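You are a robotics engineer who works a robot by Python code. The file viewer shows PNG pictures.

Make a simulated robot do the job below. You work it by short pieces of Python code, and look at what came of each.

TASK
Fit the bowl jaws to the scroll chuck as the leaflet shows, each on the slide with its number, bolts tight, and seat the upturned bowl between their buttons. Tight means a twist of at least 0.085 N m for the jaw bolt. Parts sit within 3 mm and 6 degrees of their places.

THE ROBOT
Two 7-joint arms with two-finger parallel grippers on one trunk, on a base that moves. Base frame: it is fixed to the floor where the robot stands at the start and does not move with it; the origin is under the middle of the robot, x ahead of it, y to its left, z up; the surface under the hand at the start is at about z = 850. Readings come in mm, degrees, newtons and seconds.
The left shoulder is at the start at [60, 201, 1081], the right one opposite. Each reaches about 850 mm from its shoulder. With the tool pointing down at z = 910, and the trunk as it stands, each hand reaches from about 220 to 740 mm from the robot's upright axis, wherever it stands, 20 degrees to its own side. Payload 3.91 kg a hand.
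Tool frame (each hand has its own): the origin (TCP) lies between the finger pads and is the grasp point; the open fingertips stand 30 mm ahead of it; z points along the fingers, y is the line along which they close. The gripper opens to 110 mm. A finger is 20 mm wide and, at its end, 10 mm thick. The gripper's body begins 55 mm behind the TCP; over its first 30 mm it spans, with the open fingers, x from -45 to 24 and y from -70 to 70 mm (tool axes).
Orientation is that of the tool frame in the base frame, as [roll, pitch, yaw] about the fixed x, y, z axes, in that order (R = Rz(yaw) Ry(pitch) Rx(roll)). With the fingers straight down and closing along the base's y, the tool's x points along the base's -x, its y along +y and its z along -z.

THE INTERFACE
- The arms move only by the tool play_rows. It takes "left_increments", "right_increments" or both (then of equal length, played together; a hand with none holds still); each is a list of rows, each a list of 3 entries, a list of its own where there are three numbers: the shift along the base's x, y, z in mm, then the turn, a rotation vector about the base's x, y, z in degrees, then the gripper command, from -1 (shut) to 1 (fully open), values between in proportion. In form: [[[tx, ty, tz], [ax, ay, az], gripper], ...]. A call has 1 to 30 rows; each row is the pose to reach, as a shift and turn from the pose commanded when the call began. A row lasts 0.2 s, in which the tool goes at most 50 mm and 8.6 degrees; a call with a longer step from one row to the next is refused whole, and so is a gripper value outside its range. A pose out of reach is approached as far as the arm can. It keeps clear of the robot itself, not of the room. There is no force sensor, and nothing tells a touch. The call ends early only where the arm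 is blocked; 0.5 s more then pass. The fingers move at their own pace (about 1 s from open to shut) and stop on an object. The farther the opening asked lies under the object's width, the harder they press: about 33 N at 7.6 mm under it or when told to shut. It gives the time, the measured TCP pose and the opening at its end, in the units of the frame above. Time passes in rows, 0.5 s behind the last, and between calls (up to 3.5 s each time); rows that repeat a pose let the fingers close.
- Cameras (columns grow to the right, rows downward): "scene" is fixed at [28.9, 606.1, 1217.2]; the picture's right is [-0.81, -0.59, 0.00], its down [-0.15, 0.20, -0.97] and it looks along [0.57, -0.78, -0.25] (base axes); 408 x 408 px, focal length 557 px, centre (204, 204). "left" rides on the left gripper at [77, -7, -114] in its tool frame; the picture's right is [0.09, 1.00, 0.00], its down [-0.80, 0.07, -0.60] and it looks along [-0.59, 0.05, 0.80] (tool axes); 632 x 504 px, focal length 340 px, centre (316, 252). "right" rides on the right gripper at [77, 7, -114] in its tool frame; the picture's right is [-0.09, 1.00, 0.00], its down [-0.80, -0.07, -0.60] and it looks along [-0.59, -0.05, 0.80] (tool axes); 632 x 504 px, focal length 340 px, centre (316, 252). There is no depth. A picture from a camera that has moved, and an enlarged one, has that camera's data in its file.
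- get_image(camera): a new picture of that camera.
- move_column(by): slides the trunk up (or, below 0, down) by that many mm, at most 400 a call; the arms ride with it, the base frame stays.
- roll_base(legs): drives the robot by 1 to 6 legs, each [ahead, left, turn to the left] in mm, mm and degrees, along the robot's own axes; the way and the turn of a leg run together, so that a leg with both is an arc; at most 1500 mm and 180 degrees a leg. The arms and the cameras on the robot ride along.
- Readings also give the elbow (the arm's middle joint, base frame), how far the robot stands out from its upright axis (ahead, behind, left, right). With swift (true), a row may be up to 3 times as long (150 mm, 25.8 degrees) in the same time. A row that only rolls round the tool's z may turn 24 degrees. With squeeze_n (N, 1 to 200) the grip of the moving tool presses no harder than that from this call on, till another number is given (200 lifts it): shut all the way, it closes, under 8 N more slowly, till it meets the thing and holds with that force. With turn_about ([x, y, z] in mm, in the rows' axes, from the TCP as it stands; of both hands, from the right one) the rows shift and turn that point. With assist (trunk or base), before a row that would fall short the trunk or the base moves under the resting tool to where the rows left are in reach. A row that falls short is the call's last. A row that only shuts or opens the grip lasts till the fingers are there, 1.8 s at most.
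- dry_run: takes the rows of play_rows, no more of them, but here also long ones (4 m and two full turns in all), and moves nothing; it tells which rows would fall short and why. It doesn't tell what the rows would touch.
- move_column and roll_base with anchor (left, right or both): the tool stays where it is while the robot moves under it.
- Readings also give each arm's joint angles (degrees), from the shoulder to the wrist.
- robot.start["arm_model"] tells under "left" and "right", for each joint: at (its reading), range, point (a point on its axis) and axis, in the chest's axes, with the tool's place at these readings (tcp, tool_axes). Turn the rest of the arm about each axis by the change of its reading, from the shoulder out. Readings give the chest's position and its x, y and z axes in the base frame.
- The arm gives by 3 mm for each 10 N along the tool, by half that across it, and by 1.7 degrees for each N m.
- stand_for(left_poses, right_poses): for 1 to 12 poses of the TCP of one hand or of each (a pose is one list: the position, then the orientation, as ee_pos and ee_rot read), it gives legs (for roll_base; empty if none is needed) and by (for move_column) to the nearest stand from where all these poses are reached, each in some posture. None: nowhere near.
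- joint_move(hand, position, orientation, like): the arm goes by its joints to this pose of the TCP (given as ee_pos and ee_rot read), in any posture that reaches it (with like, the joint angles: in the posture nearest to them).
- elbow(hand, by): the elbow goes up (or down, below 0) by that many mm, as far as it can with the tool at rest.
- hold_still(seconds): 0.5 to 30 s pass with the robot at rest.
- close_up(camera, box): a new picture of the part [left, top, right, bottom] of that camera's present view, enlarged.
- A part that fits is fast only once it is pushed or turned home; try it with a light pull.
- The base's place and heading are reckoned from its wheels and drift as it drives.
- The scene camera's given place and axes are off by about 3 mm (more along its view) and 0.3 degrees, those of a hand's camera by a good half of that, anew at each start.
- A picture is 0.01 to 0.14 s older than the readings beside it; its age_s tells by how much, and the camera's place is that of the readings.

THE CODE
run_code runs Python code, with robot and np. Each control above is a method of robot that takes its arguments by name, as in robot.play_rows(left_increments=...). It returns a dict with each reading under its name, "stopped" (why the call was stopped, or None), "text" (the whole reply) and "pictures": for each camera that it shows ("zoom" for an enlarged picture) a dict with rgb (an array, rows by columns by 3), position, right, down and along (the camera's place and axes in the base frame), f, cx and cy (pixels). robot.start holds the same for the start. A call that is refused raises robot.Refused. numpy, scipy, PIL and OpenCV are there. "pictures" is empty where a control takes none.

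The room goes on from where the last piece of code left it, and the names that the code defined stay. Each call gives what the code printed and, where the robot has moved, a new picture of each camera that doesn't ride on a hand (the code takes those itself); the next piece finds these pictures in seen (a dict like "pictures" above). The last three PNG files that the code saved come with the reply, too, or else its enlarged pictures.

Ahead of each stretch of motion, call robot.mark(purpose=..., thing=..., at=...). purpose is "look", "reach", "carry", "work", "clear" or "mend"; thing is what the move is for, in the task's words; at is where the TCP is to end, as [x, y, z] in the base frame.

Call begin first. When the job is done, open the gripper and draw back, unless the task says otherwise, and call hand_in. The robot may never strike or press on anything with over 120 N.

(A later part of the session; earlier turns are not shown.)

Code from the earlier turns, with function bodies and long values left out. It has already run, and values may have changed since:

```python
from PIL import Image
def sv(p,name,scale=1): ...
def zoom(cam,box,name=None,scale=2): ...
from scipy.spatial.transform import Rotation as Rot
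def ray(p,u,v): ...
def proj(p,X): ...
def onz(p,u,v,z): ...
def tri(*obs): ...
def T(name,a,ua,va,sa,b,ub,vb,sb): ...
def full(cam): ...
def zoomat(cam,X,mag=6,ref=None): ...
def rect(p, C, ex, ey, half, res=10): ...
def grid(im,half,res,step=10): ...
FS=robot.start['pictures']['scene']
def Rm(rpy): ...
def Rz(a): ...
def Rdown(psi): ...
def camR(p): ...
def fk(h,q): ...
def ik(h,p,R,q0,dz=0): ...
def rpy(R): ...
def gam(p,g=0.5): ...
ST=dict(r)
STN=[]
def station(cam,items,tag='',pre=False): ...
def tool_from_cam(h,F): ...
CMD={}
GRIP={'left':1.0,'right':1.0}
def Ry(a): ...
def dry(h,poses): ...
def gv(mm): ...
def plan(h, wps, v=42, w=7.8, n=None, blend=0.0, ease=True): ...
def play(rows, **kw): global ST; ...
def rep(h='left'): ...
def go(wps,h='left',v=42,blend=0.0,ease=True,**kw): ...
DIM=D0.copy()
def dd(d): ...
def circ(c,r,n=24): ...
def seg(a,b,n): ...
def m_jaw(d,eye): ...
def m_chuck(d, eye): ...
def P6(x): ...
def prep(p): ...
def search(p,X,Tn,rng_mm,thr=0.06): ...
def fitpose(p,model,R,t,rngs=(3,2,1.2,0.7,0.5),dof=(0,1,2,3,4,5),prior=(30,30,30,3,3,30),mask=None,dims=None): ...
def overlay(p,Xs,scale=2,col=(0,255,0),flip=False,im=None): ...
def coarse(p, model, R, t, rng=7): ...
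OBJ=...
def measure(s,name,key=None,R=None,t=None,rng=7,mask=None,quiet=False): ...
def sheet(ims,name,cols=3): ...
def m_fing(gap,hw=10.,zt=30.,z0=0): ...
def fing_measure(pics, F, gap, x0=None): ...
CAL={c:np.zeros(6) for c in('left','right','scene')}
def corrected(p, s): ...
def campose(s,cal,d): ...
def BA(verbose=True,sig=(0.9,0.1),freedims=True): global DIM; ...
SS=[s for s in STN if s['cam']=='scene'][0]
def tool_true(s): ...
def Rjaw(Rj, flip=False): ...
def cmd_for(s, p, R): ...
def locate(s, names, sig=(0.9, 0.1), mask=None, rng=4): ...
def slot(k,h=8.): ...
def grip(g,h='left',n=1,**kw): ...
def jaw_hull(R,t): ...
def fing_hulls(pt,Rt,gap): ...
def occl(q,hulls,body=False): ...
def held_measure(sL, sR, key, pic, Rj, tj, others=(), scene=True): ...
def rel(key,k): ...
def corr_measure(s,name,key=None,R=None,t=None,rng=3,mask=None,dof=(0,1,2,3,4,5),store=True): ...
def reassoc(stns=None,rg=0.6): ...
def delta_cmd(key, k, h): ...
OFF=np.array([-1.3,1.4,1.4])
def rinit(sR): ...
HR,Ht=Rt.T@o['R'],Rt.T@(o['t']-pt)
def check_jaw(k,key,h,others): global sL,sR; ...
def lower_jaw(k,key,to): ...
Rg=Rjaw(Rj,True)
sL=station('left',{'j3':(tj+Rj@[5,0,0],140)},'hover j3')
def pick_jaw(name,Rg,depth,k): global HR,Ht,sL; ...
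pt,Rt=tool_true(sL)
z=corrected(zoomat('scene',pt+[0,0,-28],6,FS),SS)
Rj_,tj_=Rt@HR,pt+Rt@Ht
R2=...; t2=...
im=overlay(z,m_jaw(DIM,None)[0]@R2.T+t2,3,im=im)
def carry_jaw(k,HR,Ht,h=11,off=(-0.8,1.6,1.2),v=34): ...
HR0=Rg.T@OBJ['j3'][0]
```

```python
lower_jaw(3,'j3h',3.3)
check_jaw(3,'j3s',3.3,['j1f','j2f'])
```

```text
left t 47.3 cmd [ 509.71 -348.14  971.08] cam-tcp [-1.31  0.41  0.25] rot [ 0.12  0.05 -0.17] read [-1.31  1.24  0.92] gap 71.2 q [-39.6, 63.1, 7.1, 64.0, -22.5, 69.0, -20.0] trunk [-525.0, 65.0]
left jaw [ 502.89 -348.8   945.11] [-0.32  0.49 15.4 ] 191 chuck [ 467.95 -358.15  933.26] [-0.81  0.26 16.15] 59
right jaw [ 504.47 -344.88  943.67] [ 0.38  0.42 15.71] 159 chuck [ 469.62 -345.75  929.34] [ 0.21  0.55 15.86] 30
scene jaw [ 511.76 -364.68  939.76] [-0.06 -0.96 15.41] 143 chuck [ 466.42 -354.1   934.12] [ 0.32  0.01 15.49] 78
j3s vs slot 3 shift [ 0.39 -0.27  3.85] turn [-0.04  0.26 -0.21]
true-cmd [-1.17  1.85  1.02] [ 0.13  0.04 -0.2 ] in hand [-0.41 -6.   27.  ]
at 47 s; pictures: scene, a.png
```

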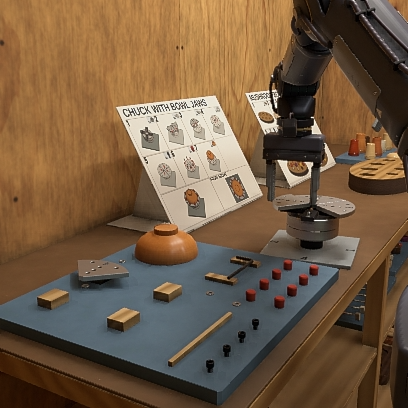

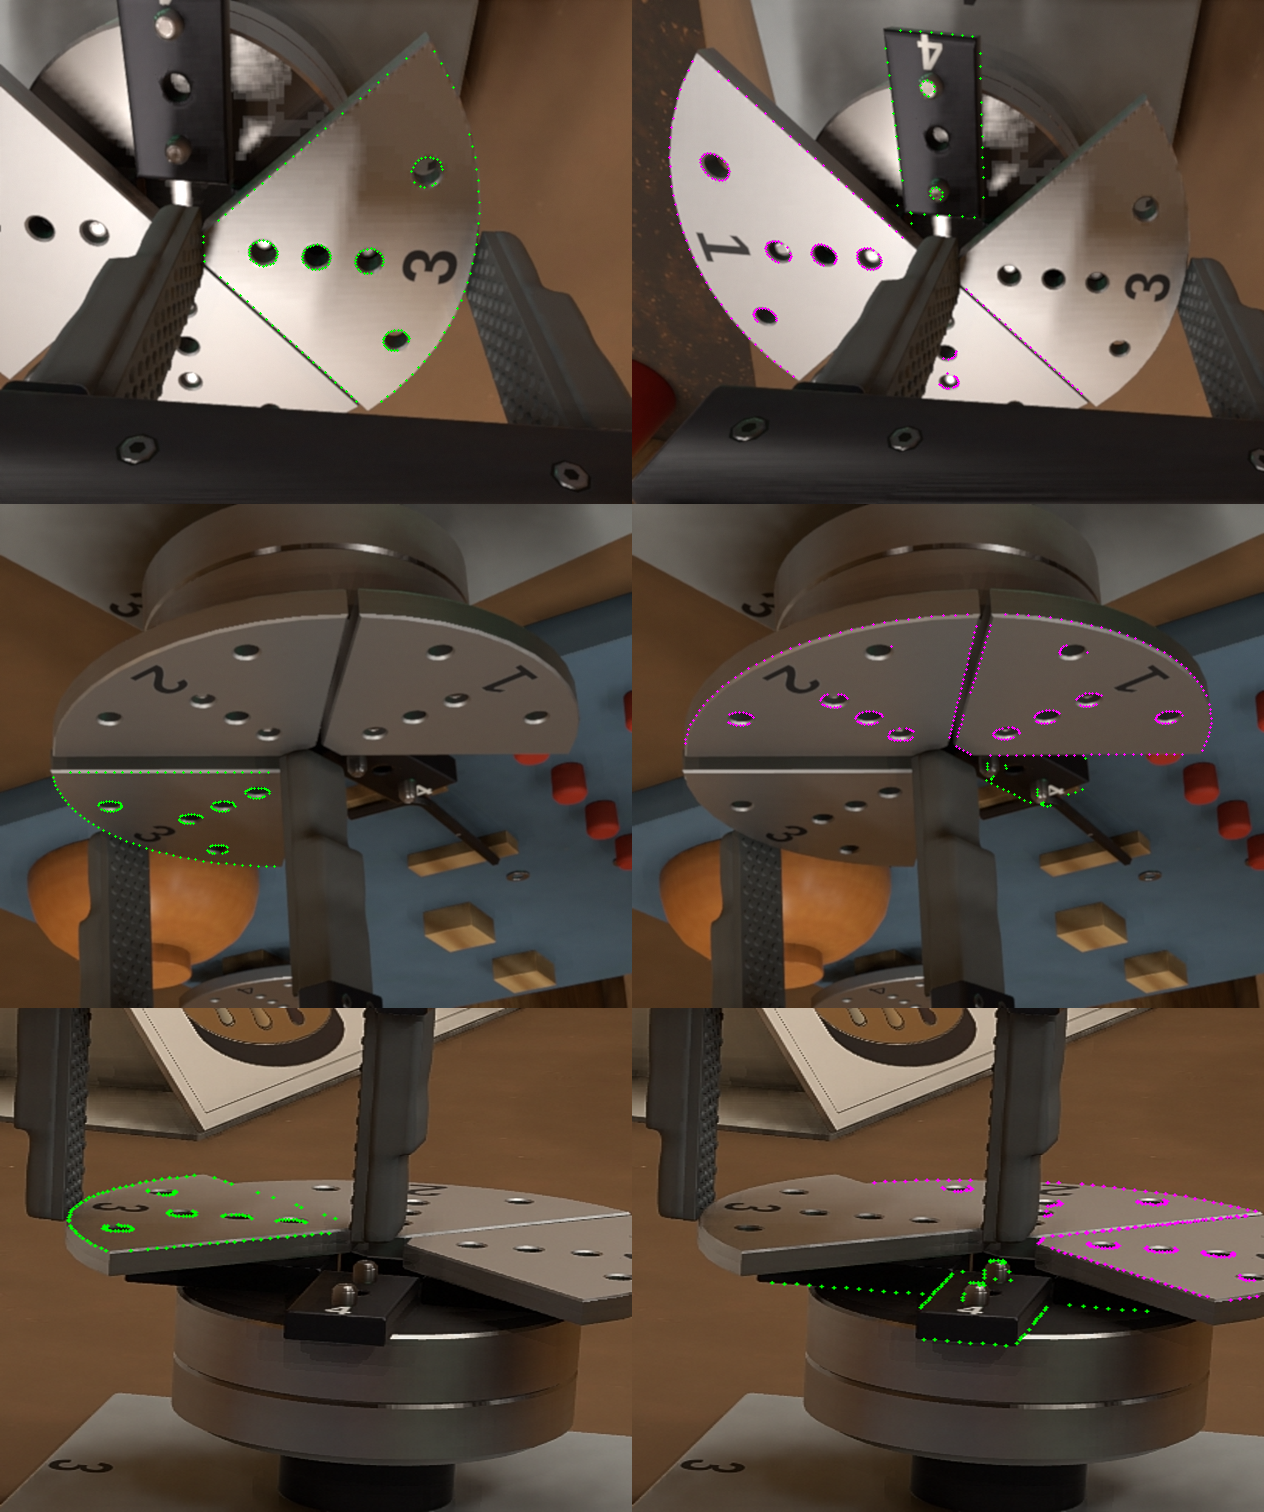

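```python
def release_jaw(k,key,dz):
    Rs,ts=slot(k);e=OBJ[key][1]-ts;p0,R0_=CMD['left'];p1=p0-[0.6*e[0],0.6*e[1],dz]
    play({'left':[(p1,R0_,-1),(p1,R0_,-1)]})
    robot.mark(purpose='clear',thing='bowl jaw %d'%k,at=(p1+[0,0,30]).tolist())
    grip(gv(77))
release_jaw(3,'j3s',0.6)
check_jaw(3,'j3f',0,['j1f','j2f'])
```

```text
gap 77.5 t 48.6
left jaw [ 501.83 -348.17  941.98] [-0.06  0.61 15.68] 195 chuck [ 467.09 -358.32  933.06] [-0.98 -0.28 15.76] 52
right jaw [ 504.59 -344.98  939.04] [ 1.05 -0.06 16.71] 105 chuck [ 469.62 -346.32  931.16] [-1.39  2.25 15.92] 27
scene jaw [ 505.83 -354.77  939.11] [-0.36  0.02 16.73] 147 chuck [ 466.2  -353.75  934.18] [ 0.45 -0.04 15.56] 70
j3f vs slot 3 shift [-0.09 -0.14 -0.12] turn [0.2  0.06 0.15]
true-cmd [-0.73  1.46  0.77] [0.13 0.22 0.07] in hand [-0.03 -6.54 30.16]
at 49 s; pictures: scene, a.png
```

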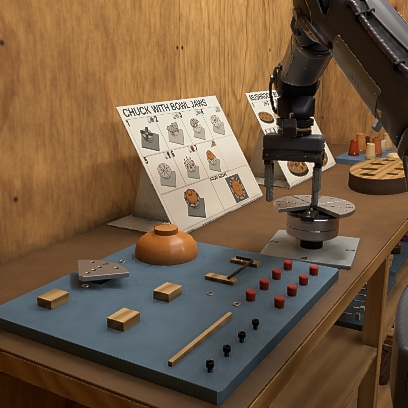

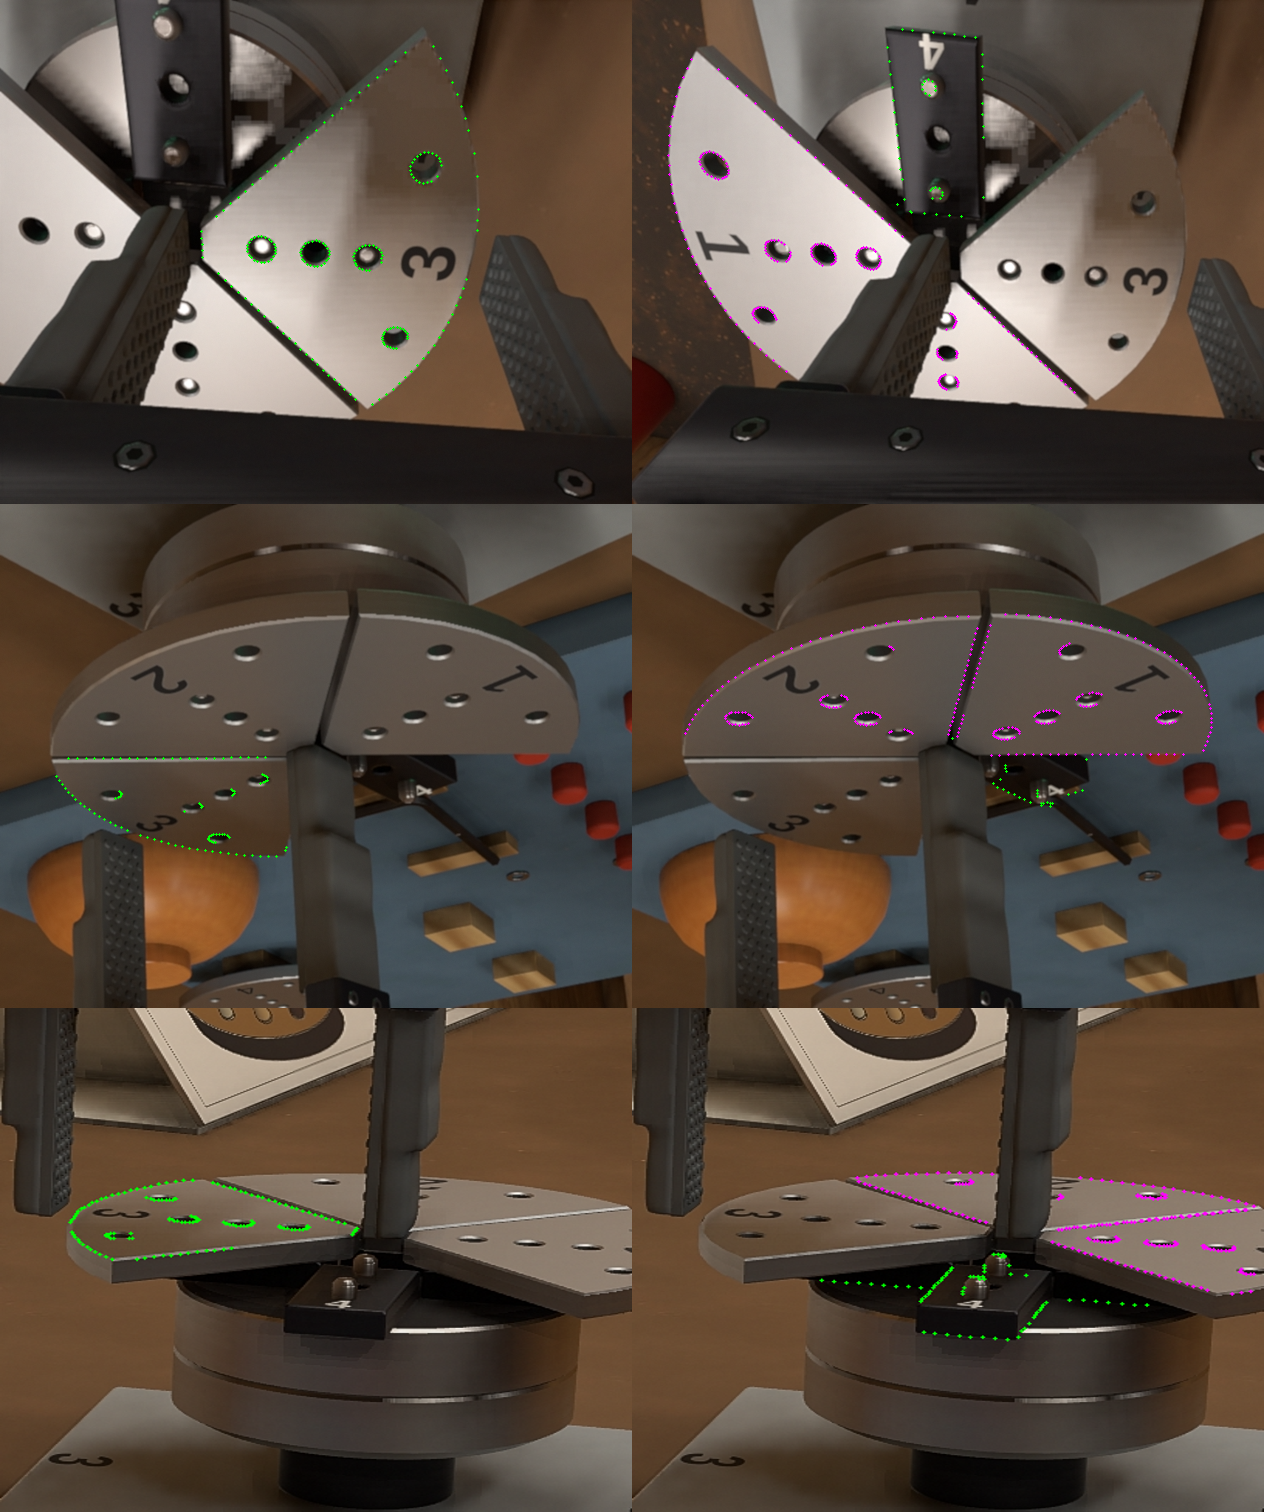

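```python
Rj,tj=OBJ['j4'];Rg=Rjaw(Rj,False);pg=tj+Rj@[5.9,0,30-3.2]
ph=pg+[0,0,22]-OFF
p0,R0_=CMD['left']
robot.mark(purpose='reach',thing='bowl jaw 4',at=pg.tolist())
go([(p0+[0,0,35],R0_,None,18),(ph+[0,0,55],Rg,gv(82)),(ph,Rg,None,16)],blend=1)
sL=station('left',{'j4':(tj+Rj@[5,0,0],140)},'hover j4');pt,Rt=locate(sL,['j4'])
sR=station('right',{'chuck':(OBJ['chuck'][1]+[0,0,8],150)},'obs after 3')
sv(sL['full'],'a.png',2);Image.fromarray(sR['pics']['chuck']['rgb']).rotate(180).resize((1264,1008)).save('b.png')
```

```text
left t 52.8 cmd [658.08  30.35 937.07] cam-tcp [-2.41  2.23 -0.15] rot [0.41 0.22 0.19] read [-1.78  2.35  0.53] gap 82.0 q [-8.0, 53.9, -13.5, 63.2, -10.8, 64.0, 10.3] trunk [-525.0, 65.0]
located hover j4 d [ 0.95 -0.74  0.97 -0.03 -0.02  0.  ] N [188] rms 0.107 | true [656.63  31.84 937.9 ] true-cmd [-1.46  1.49  0.83] [0.38 0.2  0.19]
at 53 s; pictures: scene, a.png, b.png
```

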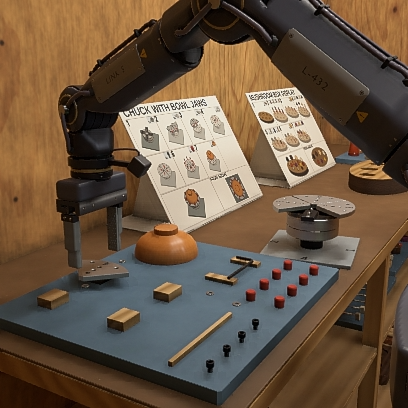

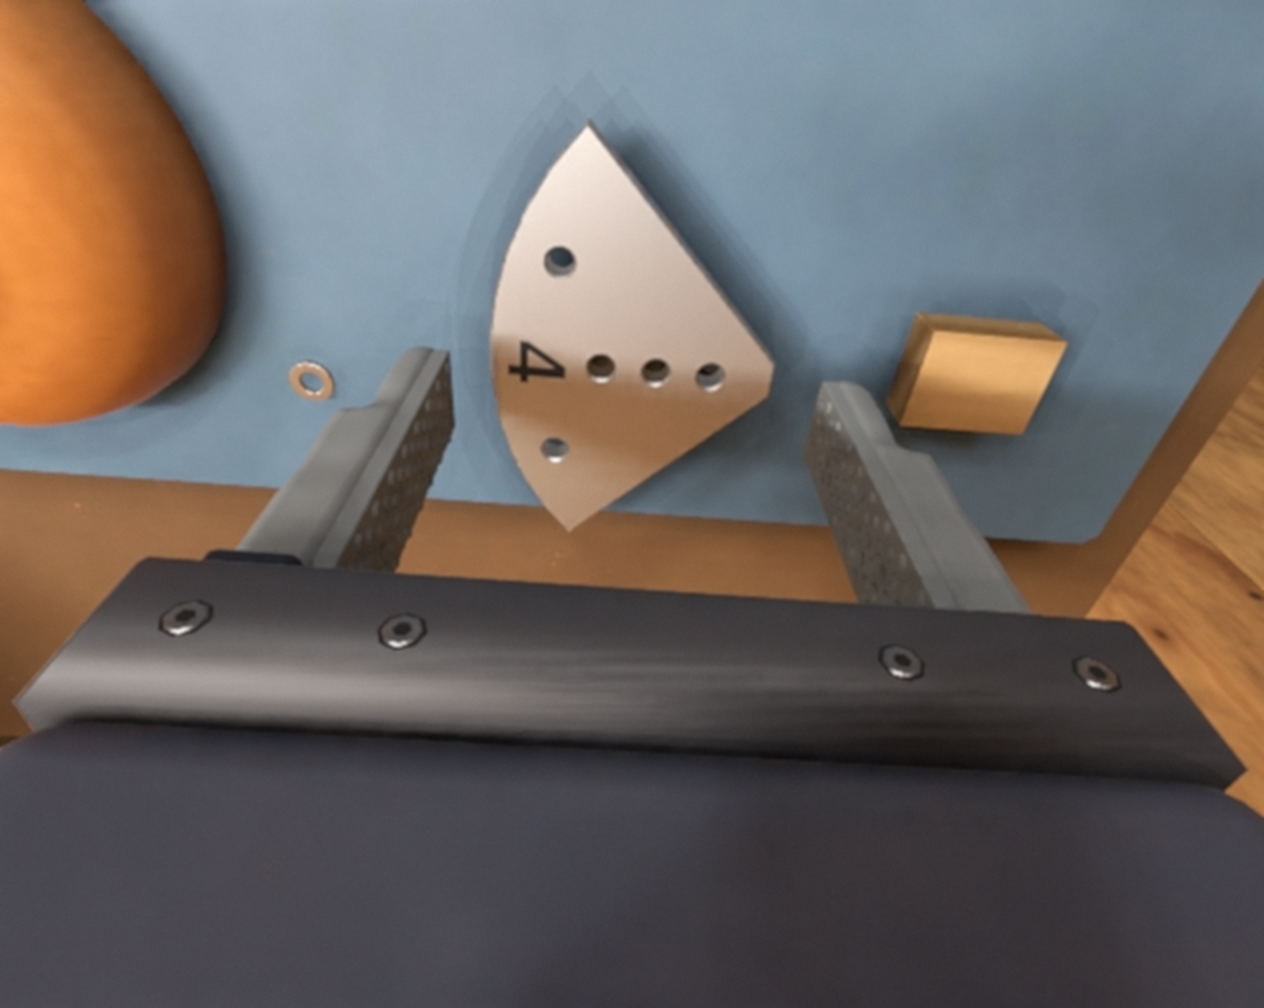

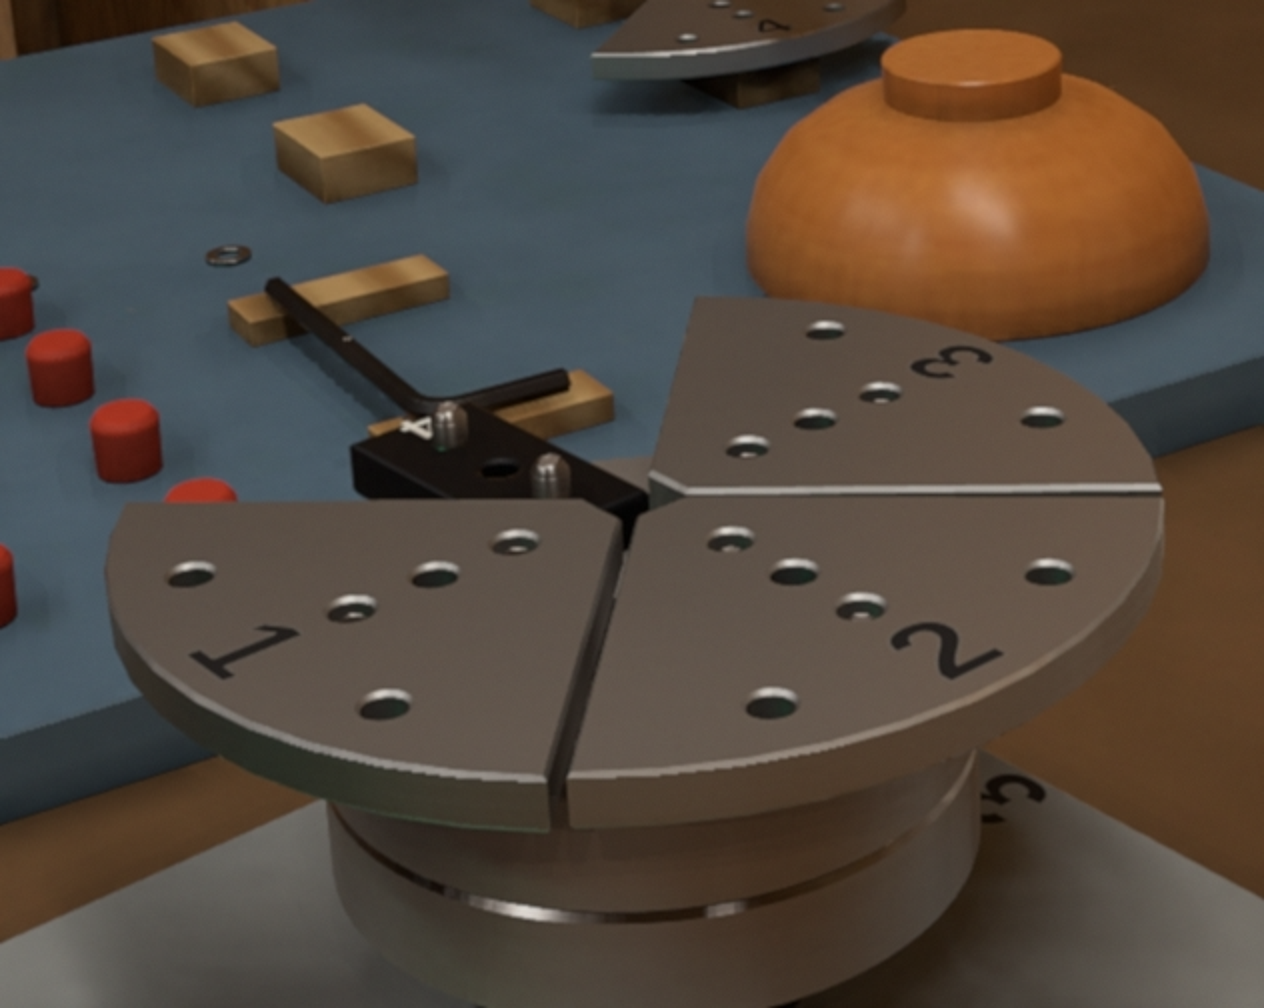

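```python
sWa=station('left',{'w':([688,-56,870],50),'bowl':([655,-125,890],150)},'washer far view');STN.pop();sWa['T']=sL['T'];sWa['d']=sL['d'].copy()
pick_jaw('j4',Rg,3.2,4)
```

```text
left t 54.1 cmd [658.24  30.26 915.64] cam-tcp [-2.07  2.86 -0.18] rot [0.34 0.18 0.17] read [-1.94  2.44  0.36] gap 82.0 q [-7.2, 55.7, -13.4, 64.1, -10.8, 61.3, 10.3] trunk [-525.0, 65.0]
located at j4 d [ 0.03 -0.69  0.44 -0.02 -0.02  0.02] N [193] rms 0.103 | true [656.21  32.43 915.9 ] true-cmd [-2.03  2.17  0.26] [0.32 0.16 0.18]
error [-0.58  0.68 -0.57]
gap 71.2 t 55.6
left t 56.8 cmd [658.82  29.58 941.21] cam-tcp [-1.78  1.64  1.49] rot [0.17 0.04 0.2 ] read [-1.72  1.72  1.89] gap 71.2 q [-8.1, 53.5, -13.4, 63.0, -10.7, 64.5, 10.2] trunk [-525.0, 65.0]
in hand [ 0.51  5.98 28.14] [0.20682821682483266, 0.5796058225390014, -84.76272821043264] 197 0.12932402432471746 expected [ 0.   5.9 26.8]
at 57 s; pictures: scene, a.png
```

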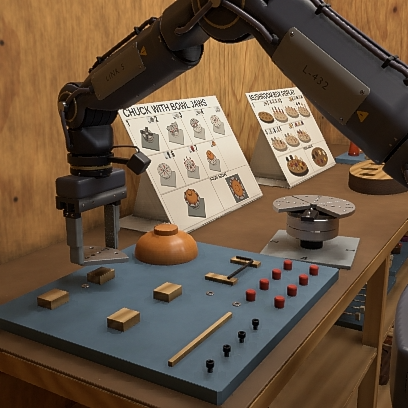

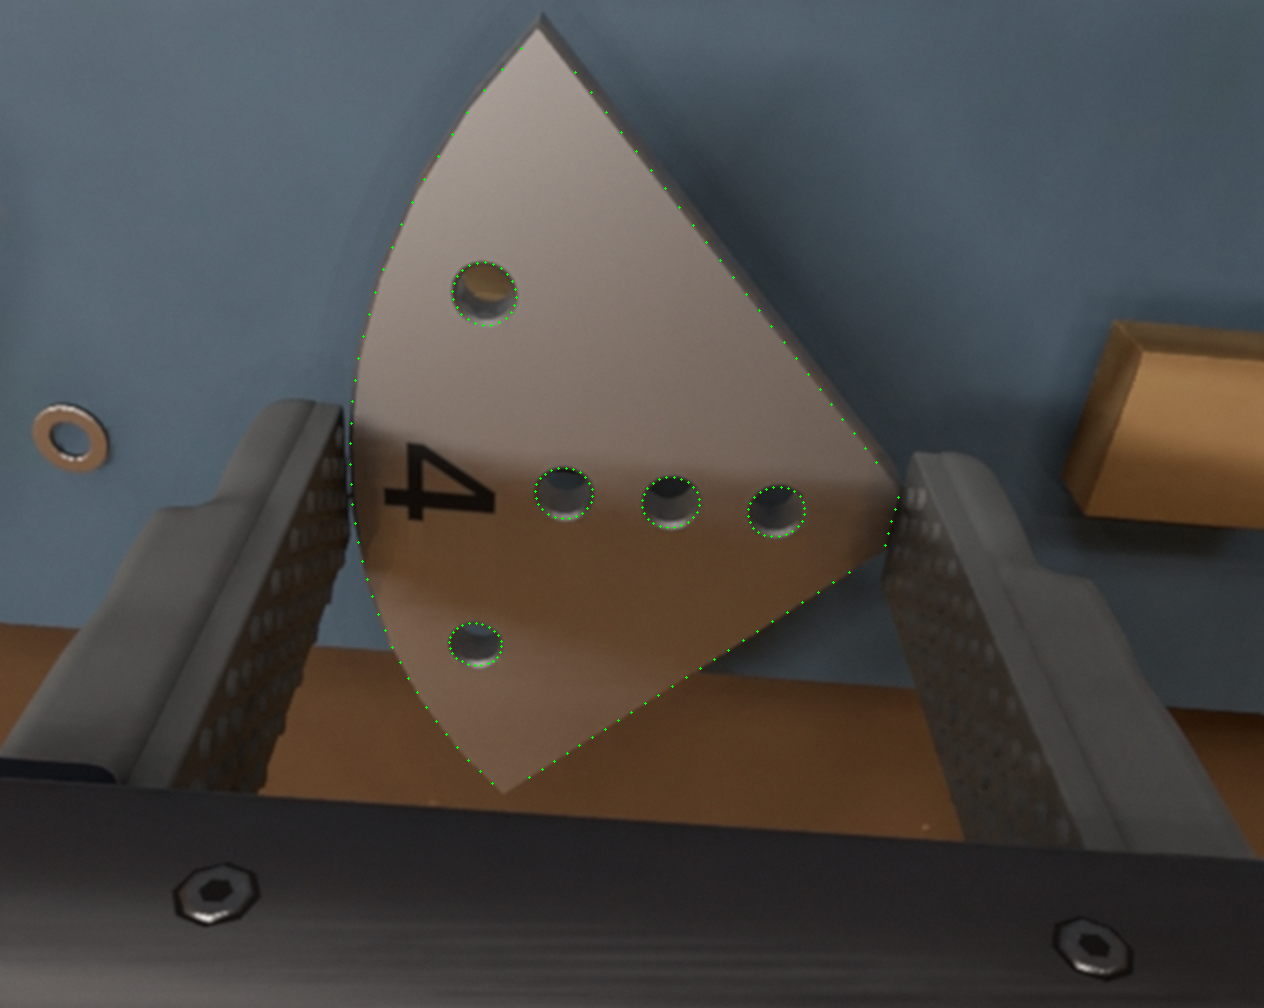

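```python
HR0=Rg.T@OBJ['j4'][0]
carry_jaw(4,Rot.from_matrix([HR,HR0]).mean().as_matrix(),np.array([0.7,5.98,27.8]),off=(-1.0,1.8,1.0),v=28)
print(ST['left_finger_gap'])
check_jaw(4,'j4h',11,['j1f','j2f','j3f'])
```

```text
left t 62.3 cmd [ 456.94 -319.41  979.08] cam-tcp [-2.41  0.28  1.49] rot [ 0.3  -0.08  0.15] read [-0.84 -0.09  1.22] gap 71.2 q [-30.0, 56.7, 25.5, 80.4, -37.9, 68.1, -95.3] trunk [-525.0, 65.0]
71.2
numpy/_core/fromnumeric.py:3860: RuntimeWarning: Mean of empty slice.
  return _methods._mean(a, axis=axis, dtype=dtype,
numpy/_core/_methods.py:144: RuntimeWarning: invalid value encountered in scalar divide
  ret = ret.dtype.type(ret / rcount)
left jaw [ 457.87 -323.35  952.51] [ -0.18  -0.15 105.64] 193 chuck [ 467.33 -357.86  933.61] [ 0.04  0.03 15.52] 0
right jaw [ 458.79 -321.98  950.72] [ -0.19  -0.37 104.95] 116 chuck [ 463.87 -358.48  935.74] [ 0.13  0.09 13.32] 6
scene jaw [ 454.19 -315.48  953.95] [ -0.61  -0.55 105.64] 90 chuck [ 463.94 -349.75  935.45] [ 0.51  0.12 15.23] 42
j4h vs slot 4 shift [-0.72  0.26 10.36] turn [-0.35 -0.28 -0.15]
true-cmd [-1.33  0.84  0.23] [ 0.37 -0.08 -0.02] in hand [ 0.82  5.97 27.49]
at 62 s; pictures: scene, a.png
```

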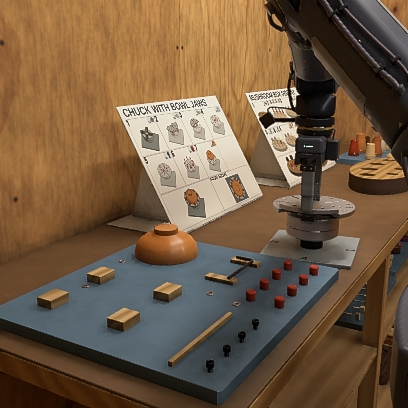

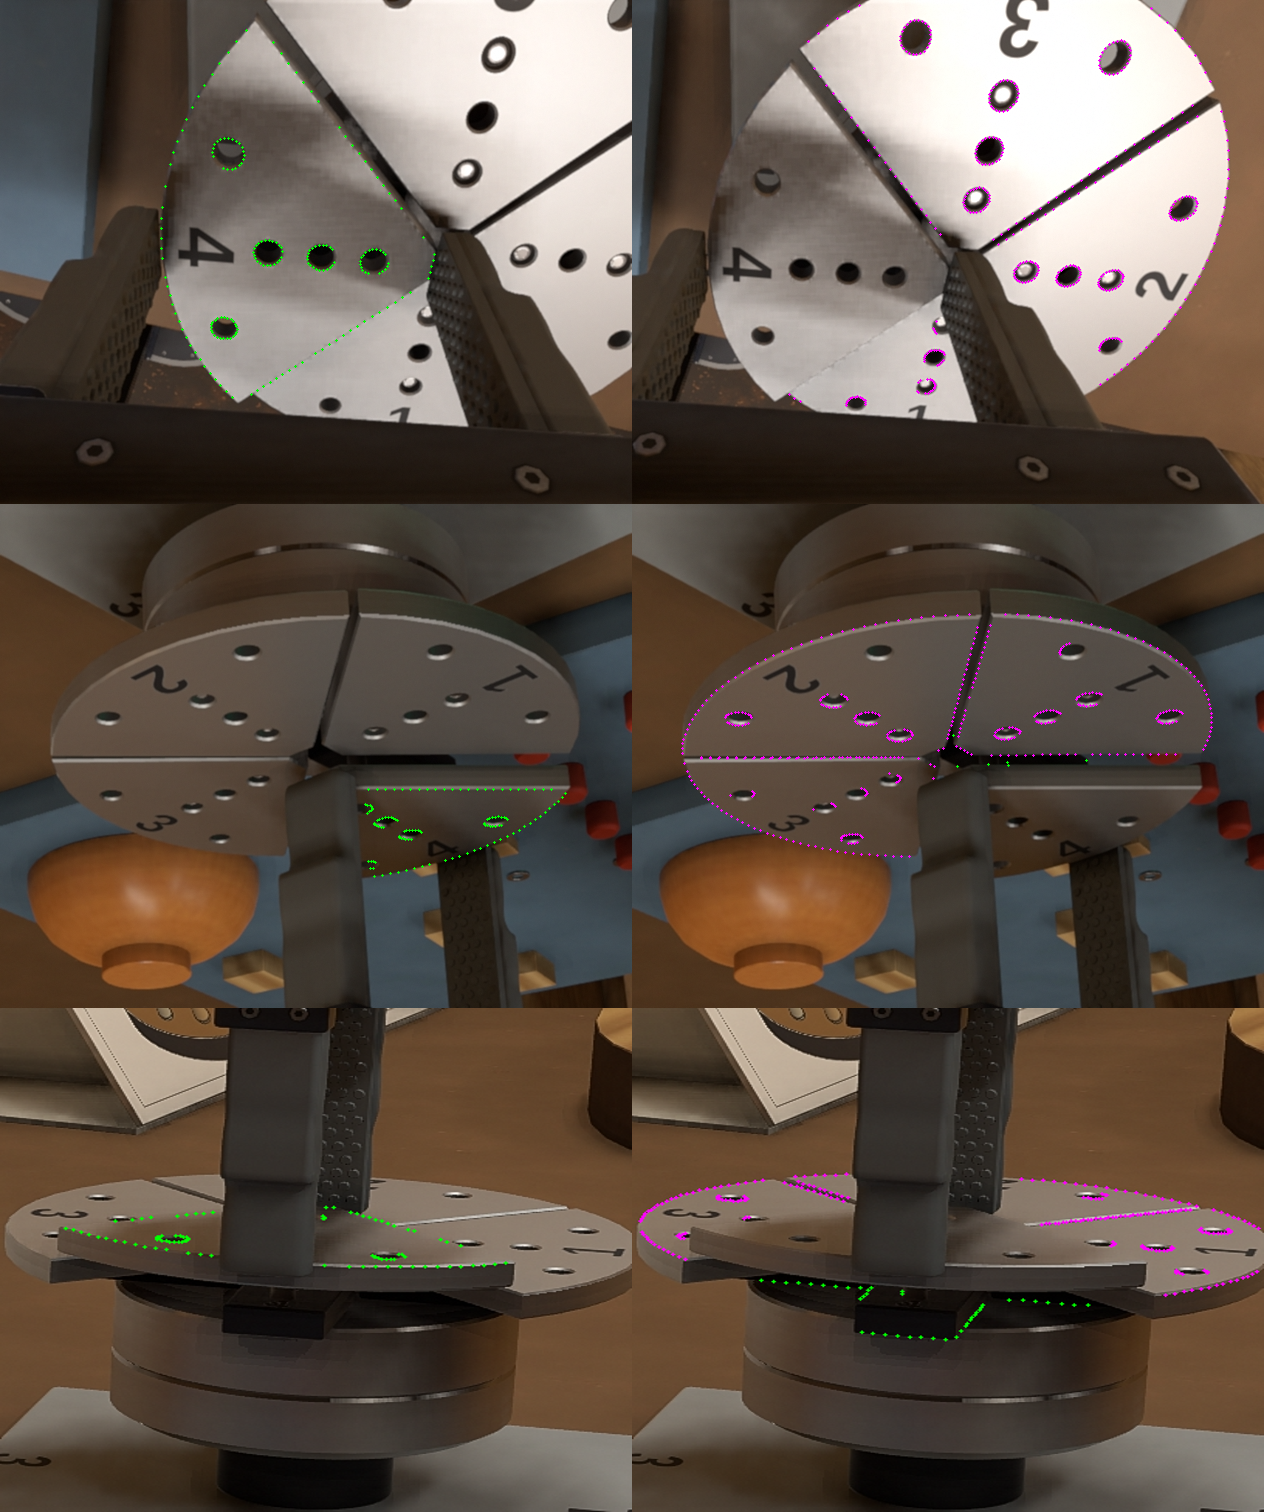

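```python
import warnings; warnings.filterwarnings('ignore')
for s in STN:
    for n in [n for n,o in s['obs'].items() if o['N']<25]: del s['obs'][n]
Rs,ts=slot(4);e=OBJ['j4h'][1]-ts;p0,R0_=CMD['left'];p1=p0-0.7*np.array([e[0],e[1],0])
go([(p1-[0,0,2.5],R0_,None,2.5),(p1-[0,0,e[2]-2.4],R0_,None,2.5)])
check_jaw(4,'j4s',2.8,['j1f','j2f','j3f'])
```

```text
left t 63.7 cmd [ 456.97 -318.87  971.12] cam-tcp [-1.76  1.31  1.14] rot [ 0.25 -0.04  0.1 ] read [-1.07  1.47  2.18] gap 71.2 q [-29.8, 57.2, 25.2, 80.8, -38.3, 67.1, -95.1] trunk [-525.0, 65.0]
left jaw [ 457.94 -322.83  944.6 ] [  0.1   -0.02 105.6 ] 196 chuck [ 467.1  -357.53  933.76] [ 0.04  0.04 15.54] 0
right jaw [ 455.57 -334.76  948.76] [  0.01  -0.7  105.76] 85 chuck [ 466.45 -356.73  934.71] [ 0.04  0.04 15.54] 0
scene jaw [ 452.47 -311.24  947.62] [ -0.7   -0.51 106.02] 83 chuck [ 466.66 -358.12  933.28] [ 0.22  0.94 14.17] 13
j4s vs slot 4 shift [-0.19 -0.05  2.72] turn [-0.56 -0.28 -0.02]
true-cmd [-1.28  1.    0.61] [ 0.32 -0.1   0.03] in hand [ 0.81  6.02 27.53]
at 64 s; pictures: scene, a.png
```

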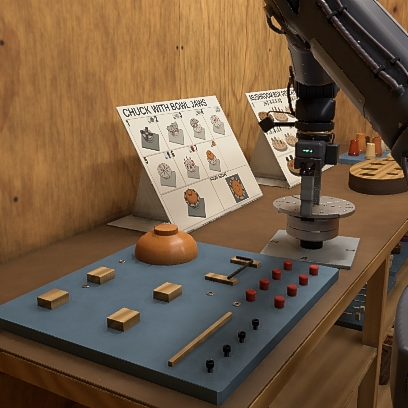

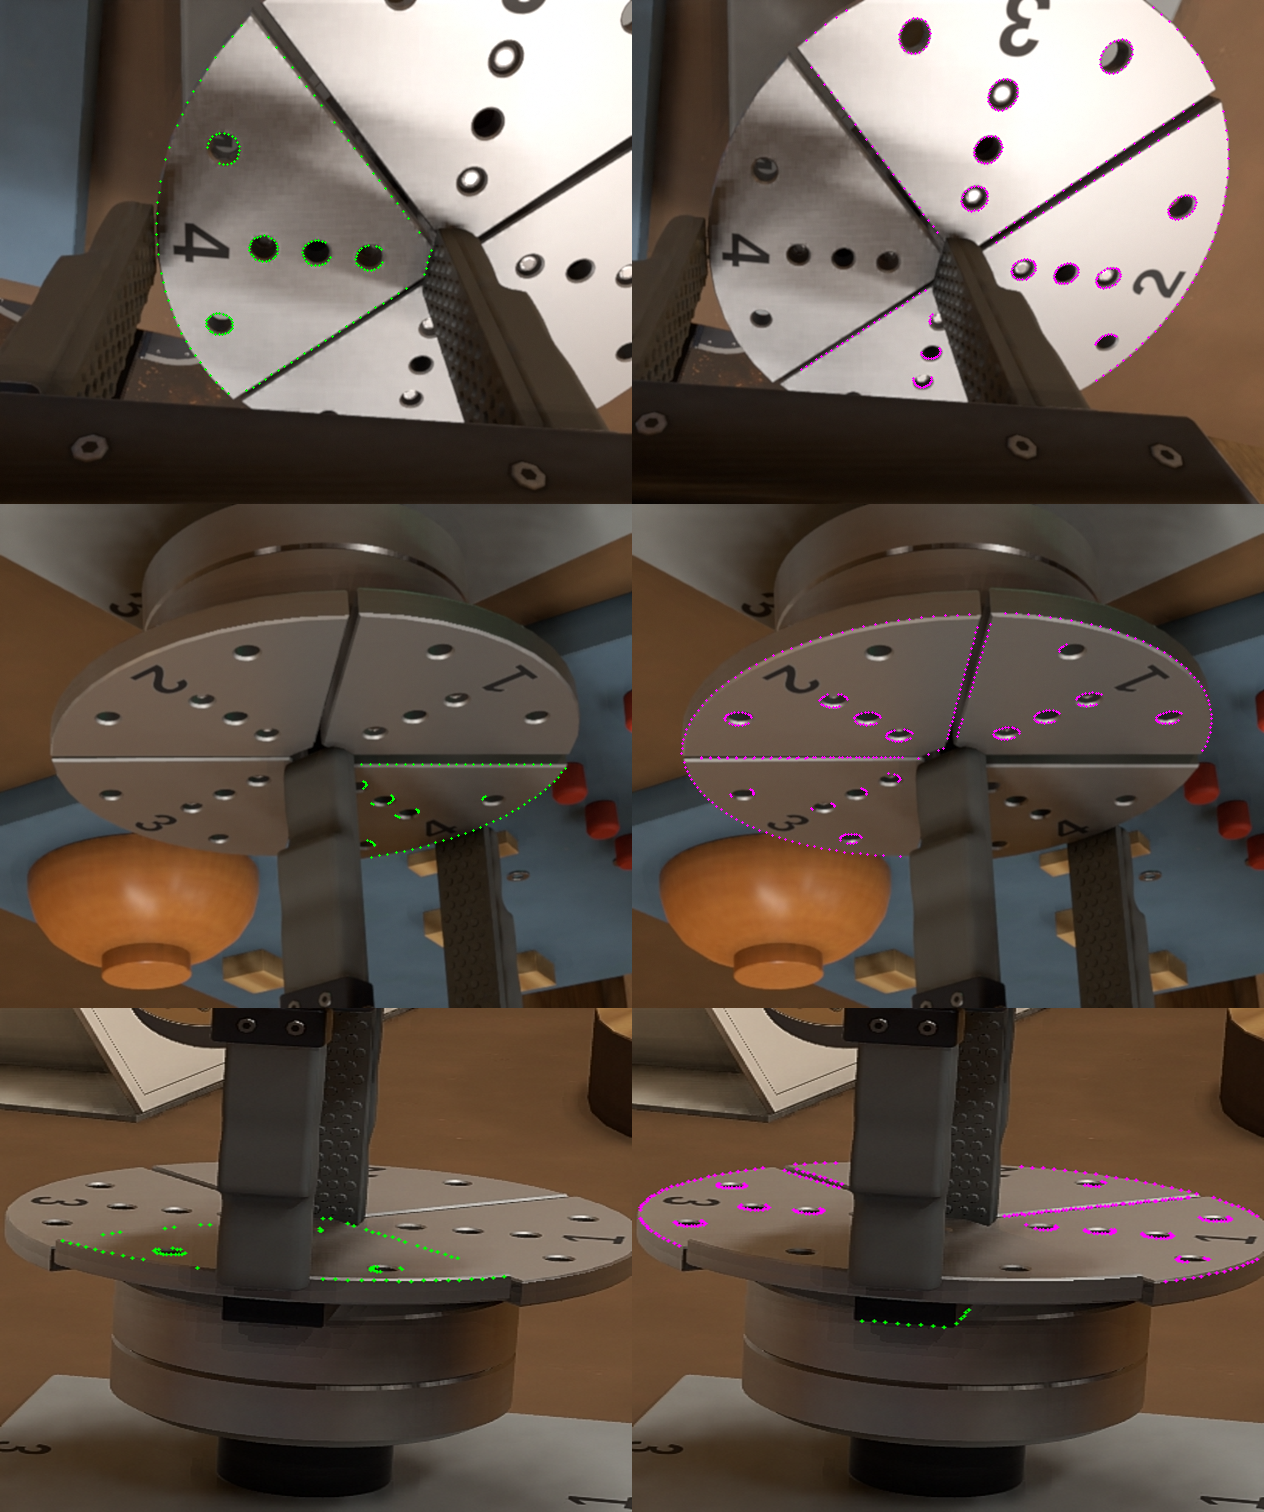

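```python
for s in STN:
    for n in [n for n,o in s['obs'].items() if o['N']<25]: del s['obs'][n]
robot.mark(purpose='clear',thing='bowl jaw 4',at=(CMD['left'][0]+[0,0,30]).tolist())
grip(gv(77))
check_jaw(4,'j4f',0,['j1f','j2f','j3f'])
for k in(1,2,3,4): rel('j%df'%k,k)
for s in STN:
    for n in [n for n,o in s['obs'].items() if o['N']<25]: del s['obs'][n]
for k in CAL: print(k,CAL[k])
print(dd(DIM.round(2)),OBJ['chuck'][1])
```

```text
gap 77.1 t 64.7
left jaw [ 458.12 -323.25  941.54] [  0.34   0.76 105.62] 201 chuck [ 467.64 -358.35  933.6 ] [ 0.03  0.05 15.54] 0
right jaw [ 455.56 -333.98  945.99] [  0.16  -0.01 105.29] 93 chuck [ 466.39 -356.71  934.75] [ 0.03  0.05 15.54] 0
scene jaw [ 450.34 -306.67  946.32] [ -0.53  -0.08 106.21] 108 chuck [ 467.5  -357.84  933.35] [ 0.16  0.74 15.28] 11
j4f vs slot 4 shift [ 0.08 -0.08  0.11] turn [-0.33  0.4   0.06]
true-cmd [-1.48  1.62  0.84] [ 0.32 -0.05  0.11] in hand [ 0.9   6.49 30.47]
j1f vs slot 1 shift [0.26 0.17 0.14] turn [-0.12  0.26 -0.33]
j2f vs slot 2 shift [-0.28  0.13  0.14] turn [ 0.29  0.38 -0.28]
j3f vs slot 3 shift [-0.1   0.02 -0.07] turn [0.19 0.08 0.16]
j4f vs slot 4 shift [ 0.08 -0.08  0.11] turn [-0.33  0.4   0.06]
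left [-1.96  0.15  3.52  0.19 -0.05 -0.04]
right [ 0.56 -0.19  0.49 -0.08 -0.06 -0.17]
scene [ 1.16 -0.57  1.99 -0.34  0.04 -0.03]
pre [ 1.19 -1.87  0.08]
f [0.8  9.65]
{'p': np.float64(13.98), 'rh': np.float64(3.71), 'bx': np.float64(24.97), 'by': np.float64(25.23), 'tip': np.float64(29.42), 'e': np.float64(33.8), 'R': np.float64(41.74), 'c': np.float64(35.95), 'sw': np.float64(11.74), 'r0': np.float64(12.88), 'r1': np.float64(61.37), 'hs': np.float64(8.8), 'hp': np.float64(6.18), 'rt': np.float64(1.86), 'rp': np.float64(2.98), 'th': np.float64(8.0)} [ 467.68 -357.69  933.3 ]
at 65 s; pictures: scene, a.png
```

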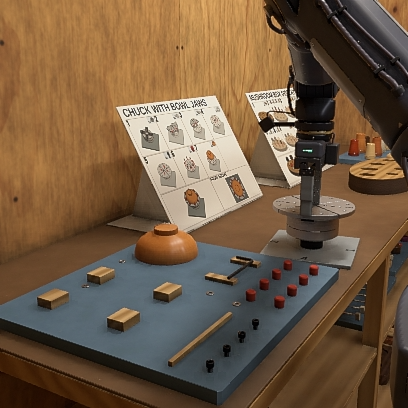

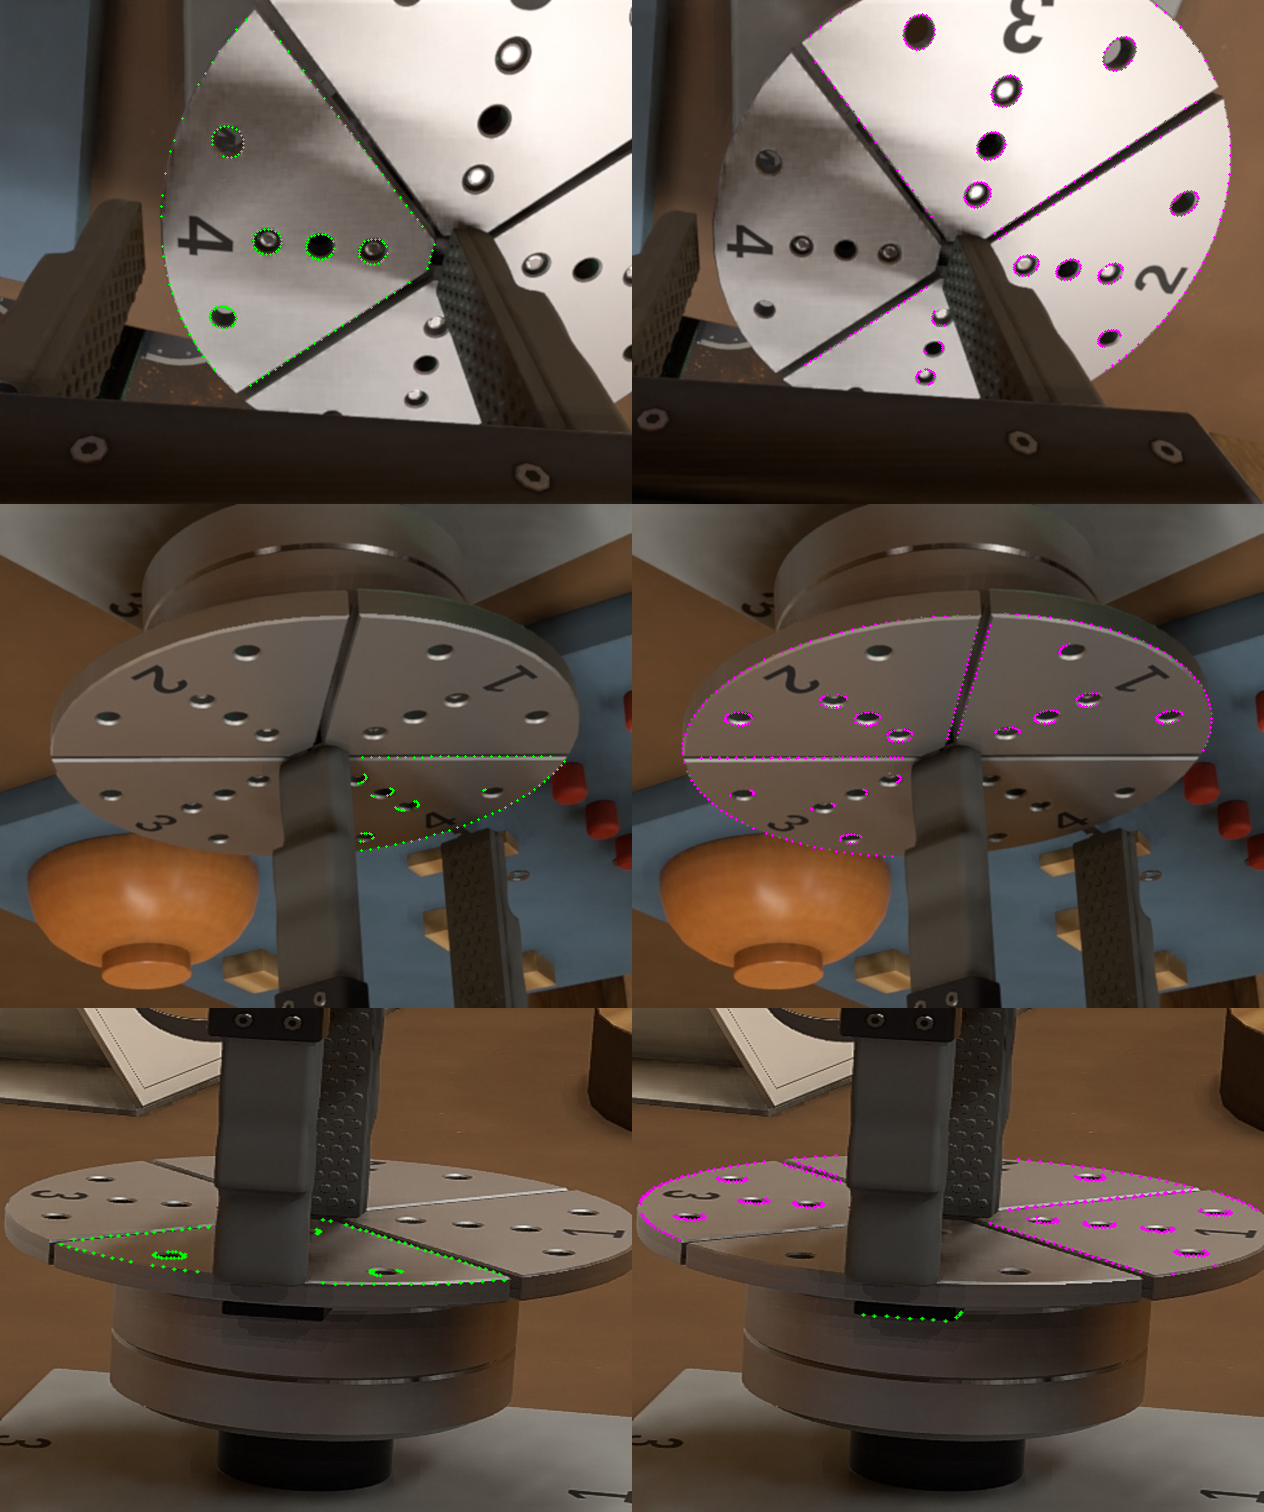

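```python
for n in('j1','j3','j4','j2b'): print(n,OBJ[n][1])
ZT=np.mean([OBJ['j2b'][1][2]-8]+[OBJ[n][1][2]-22 for n in('j1','j3','j4')]);print('tray',ZT)
def m_wash(d,eye,ro=6.0,ri=3.25):
    a,b=circ((0,0,0),ro,36),circ((0,0,0),ri,24);return np.vstack([a[0],b[0]]),np.vstack([a[1],b[1]])
def fit_flat(q,model,t,rng=2,dof=(0,1),R=np.eye(3),mask=None,rngs=(1.2,0.8,0.5,0.4),prior=(30,30,30,3,3,30)):
    z=t[2]
    if rng:
        t=coarse(q,model,R,np.array(t,float),rng);o_=q['position'];t=o_+(t-o_)*(z-o_[2])/(t[2]-o_[2])
    return fitpose(q,model,R,t,rngs=rngs,dof=dof,mask=mask,prior=prior)
qF=corrected(FS,SS);W={};ims=[]
for n,uv in {'A':(237,304),'B':(210,293),'C':(85,286),'D':(122,261)}.items():
    t=onz(qF,*uv,ZT+1.6);q=corrected(zoomat('scene',t,6,FS),SS)
    R,t,o=fit_flat(q,m_wash,t,4);W[n]=t;print(n,t,o['N'],o['rms'])
    u,v=proj(q,t);im=overlay(q,m_wash(0,0)[0]+t,6);ims.append(im.crop((int(u*6-250),int(v*6-200),int(u*6+250),int(v*6+200))))
q=corrected(sWa['pics']['w'],sWa);R,t,o=fit_flat(q,m_wash,W['D'],4);print('D left',t,o['N']);ims.append(overlay(q,m_wash(0,0)[0]+t,1).resize((500,400)))
sheet(ims,'a.png',3)
s0=STN[0]
g=grid(rect(corrected(s0['full'],s0),[500,-60,ZT+14],[1,0,0],[0,1,0],240,2.5),240,2.5,20);g.save('b.png')
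```

```text
j1 [646.16 142.31 889.66]
j3 [526.72  25.37 889.63]
j4 [656.14  37.78 889.52]
j2b [455.74  85.47 876.18]
tray 867.7465694241298
A [429.15 -26.84 869.35] 60 0.08270776321464128
B [480.45 -32.46 869.35] 54 0.12474884837726821
C [653.82  59.6  869.35] 47 0.13084276228769776
D [683.1  -52.68 869.35] 52 0.14028156480689297
D left [686.72 -56.71 869.35] 60
at 65 s; pictures: a.png, b.png
```

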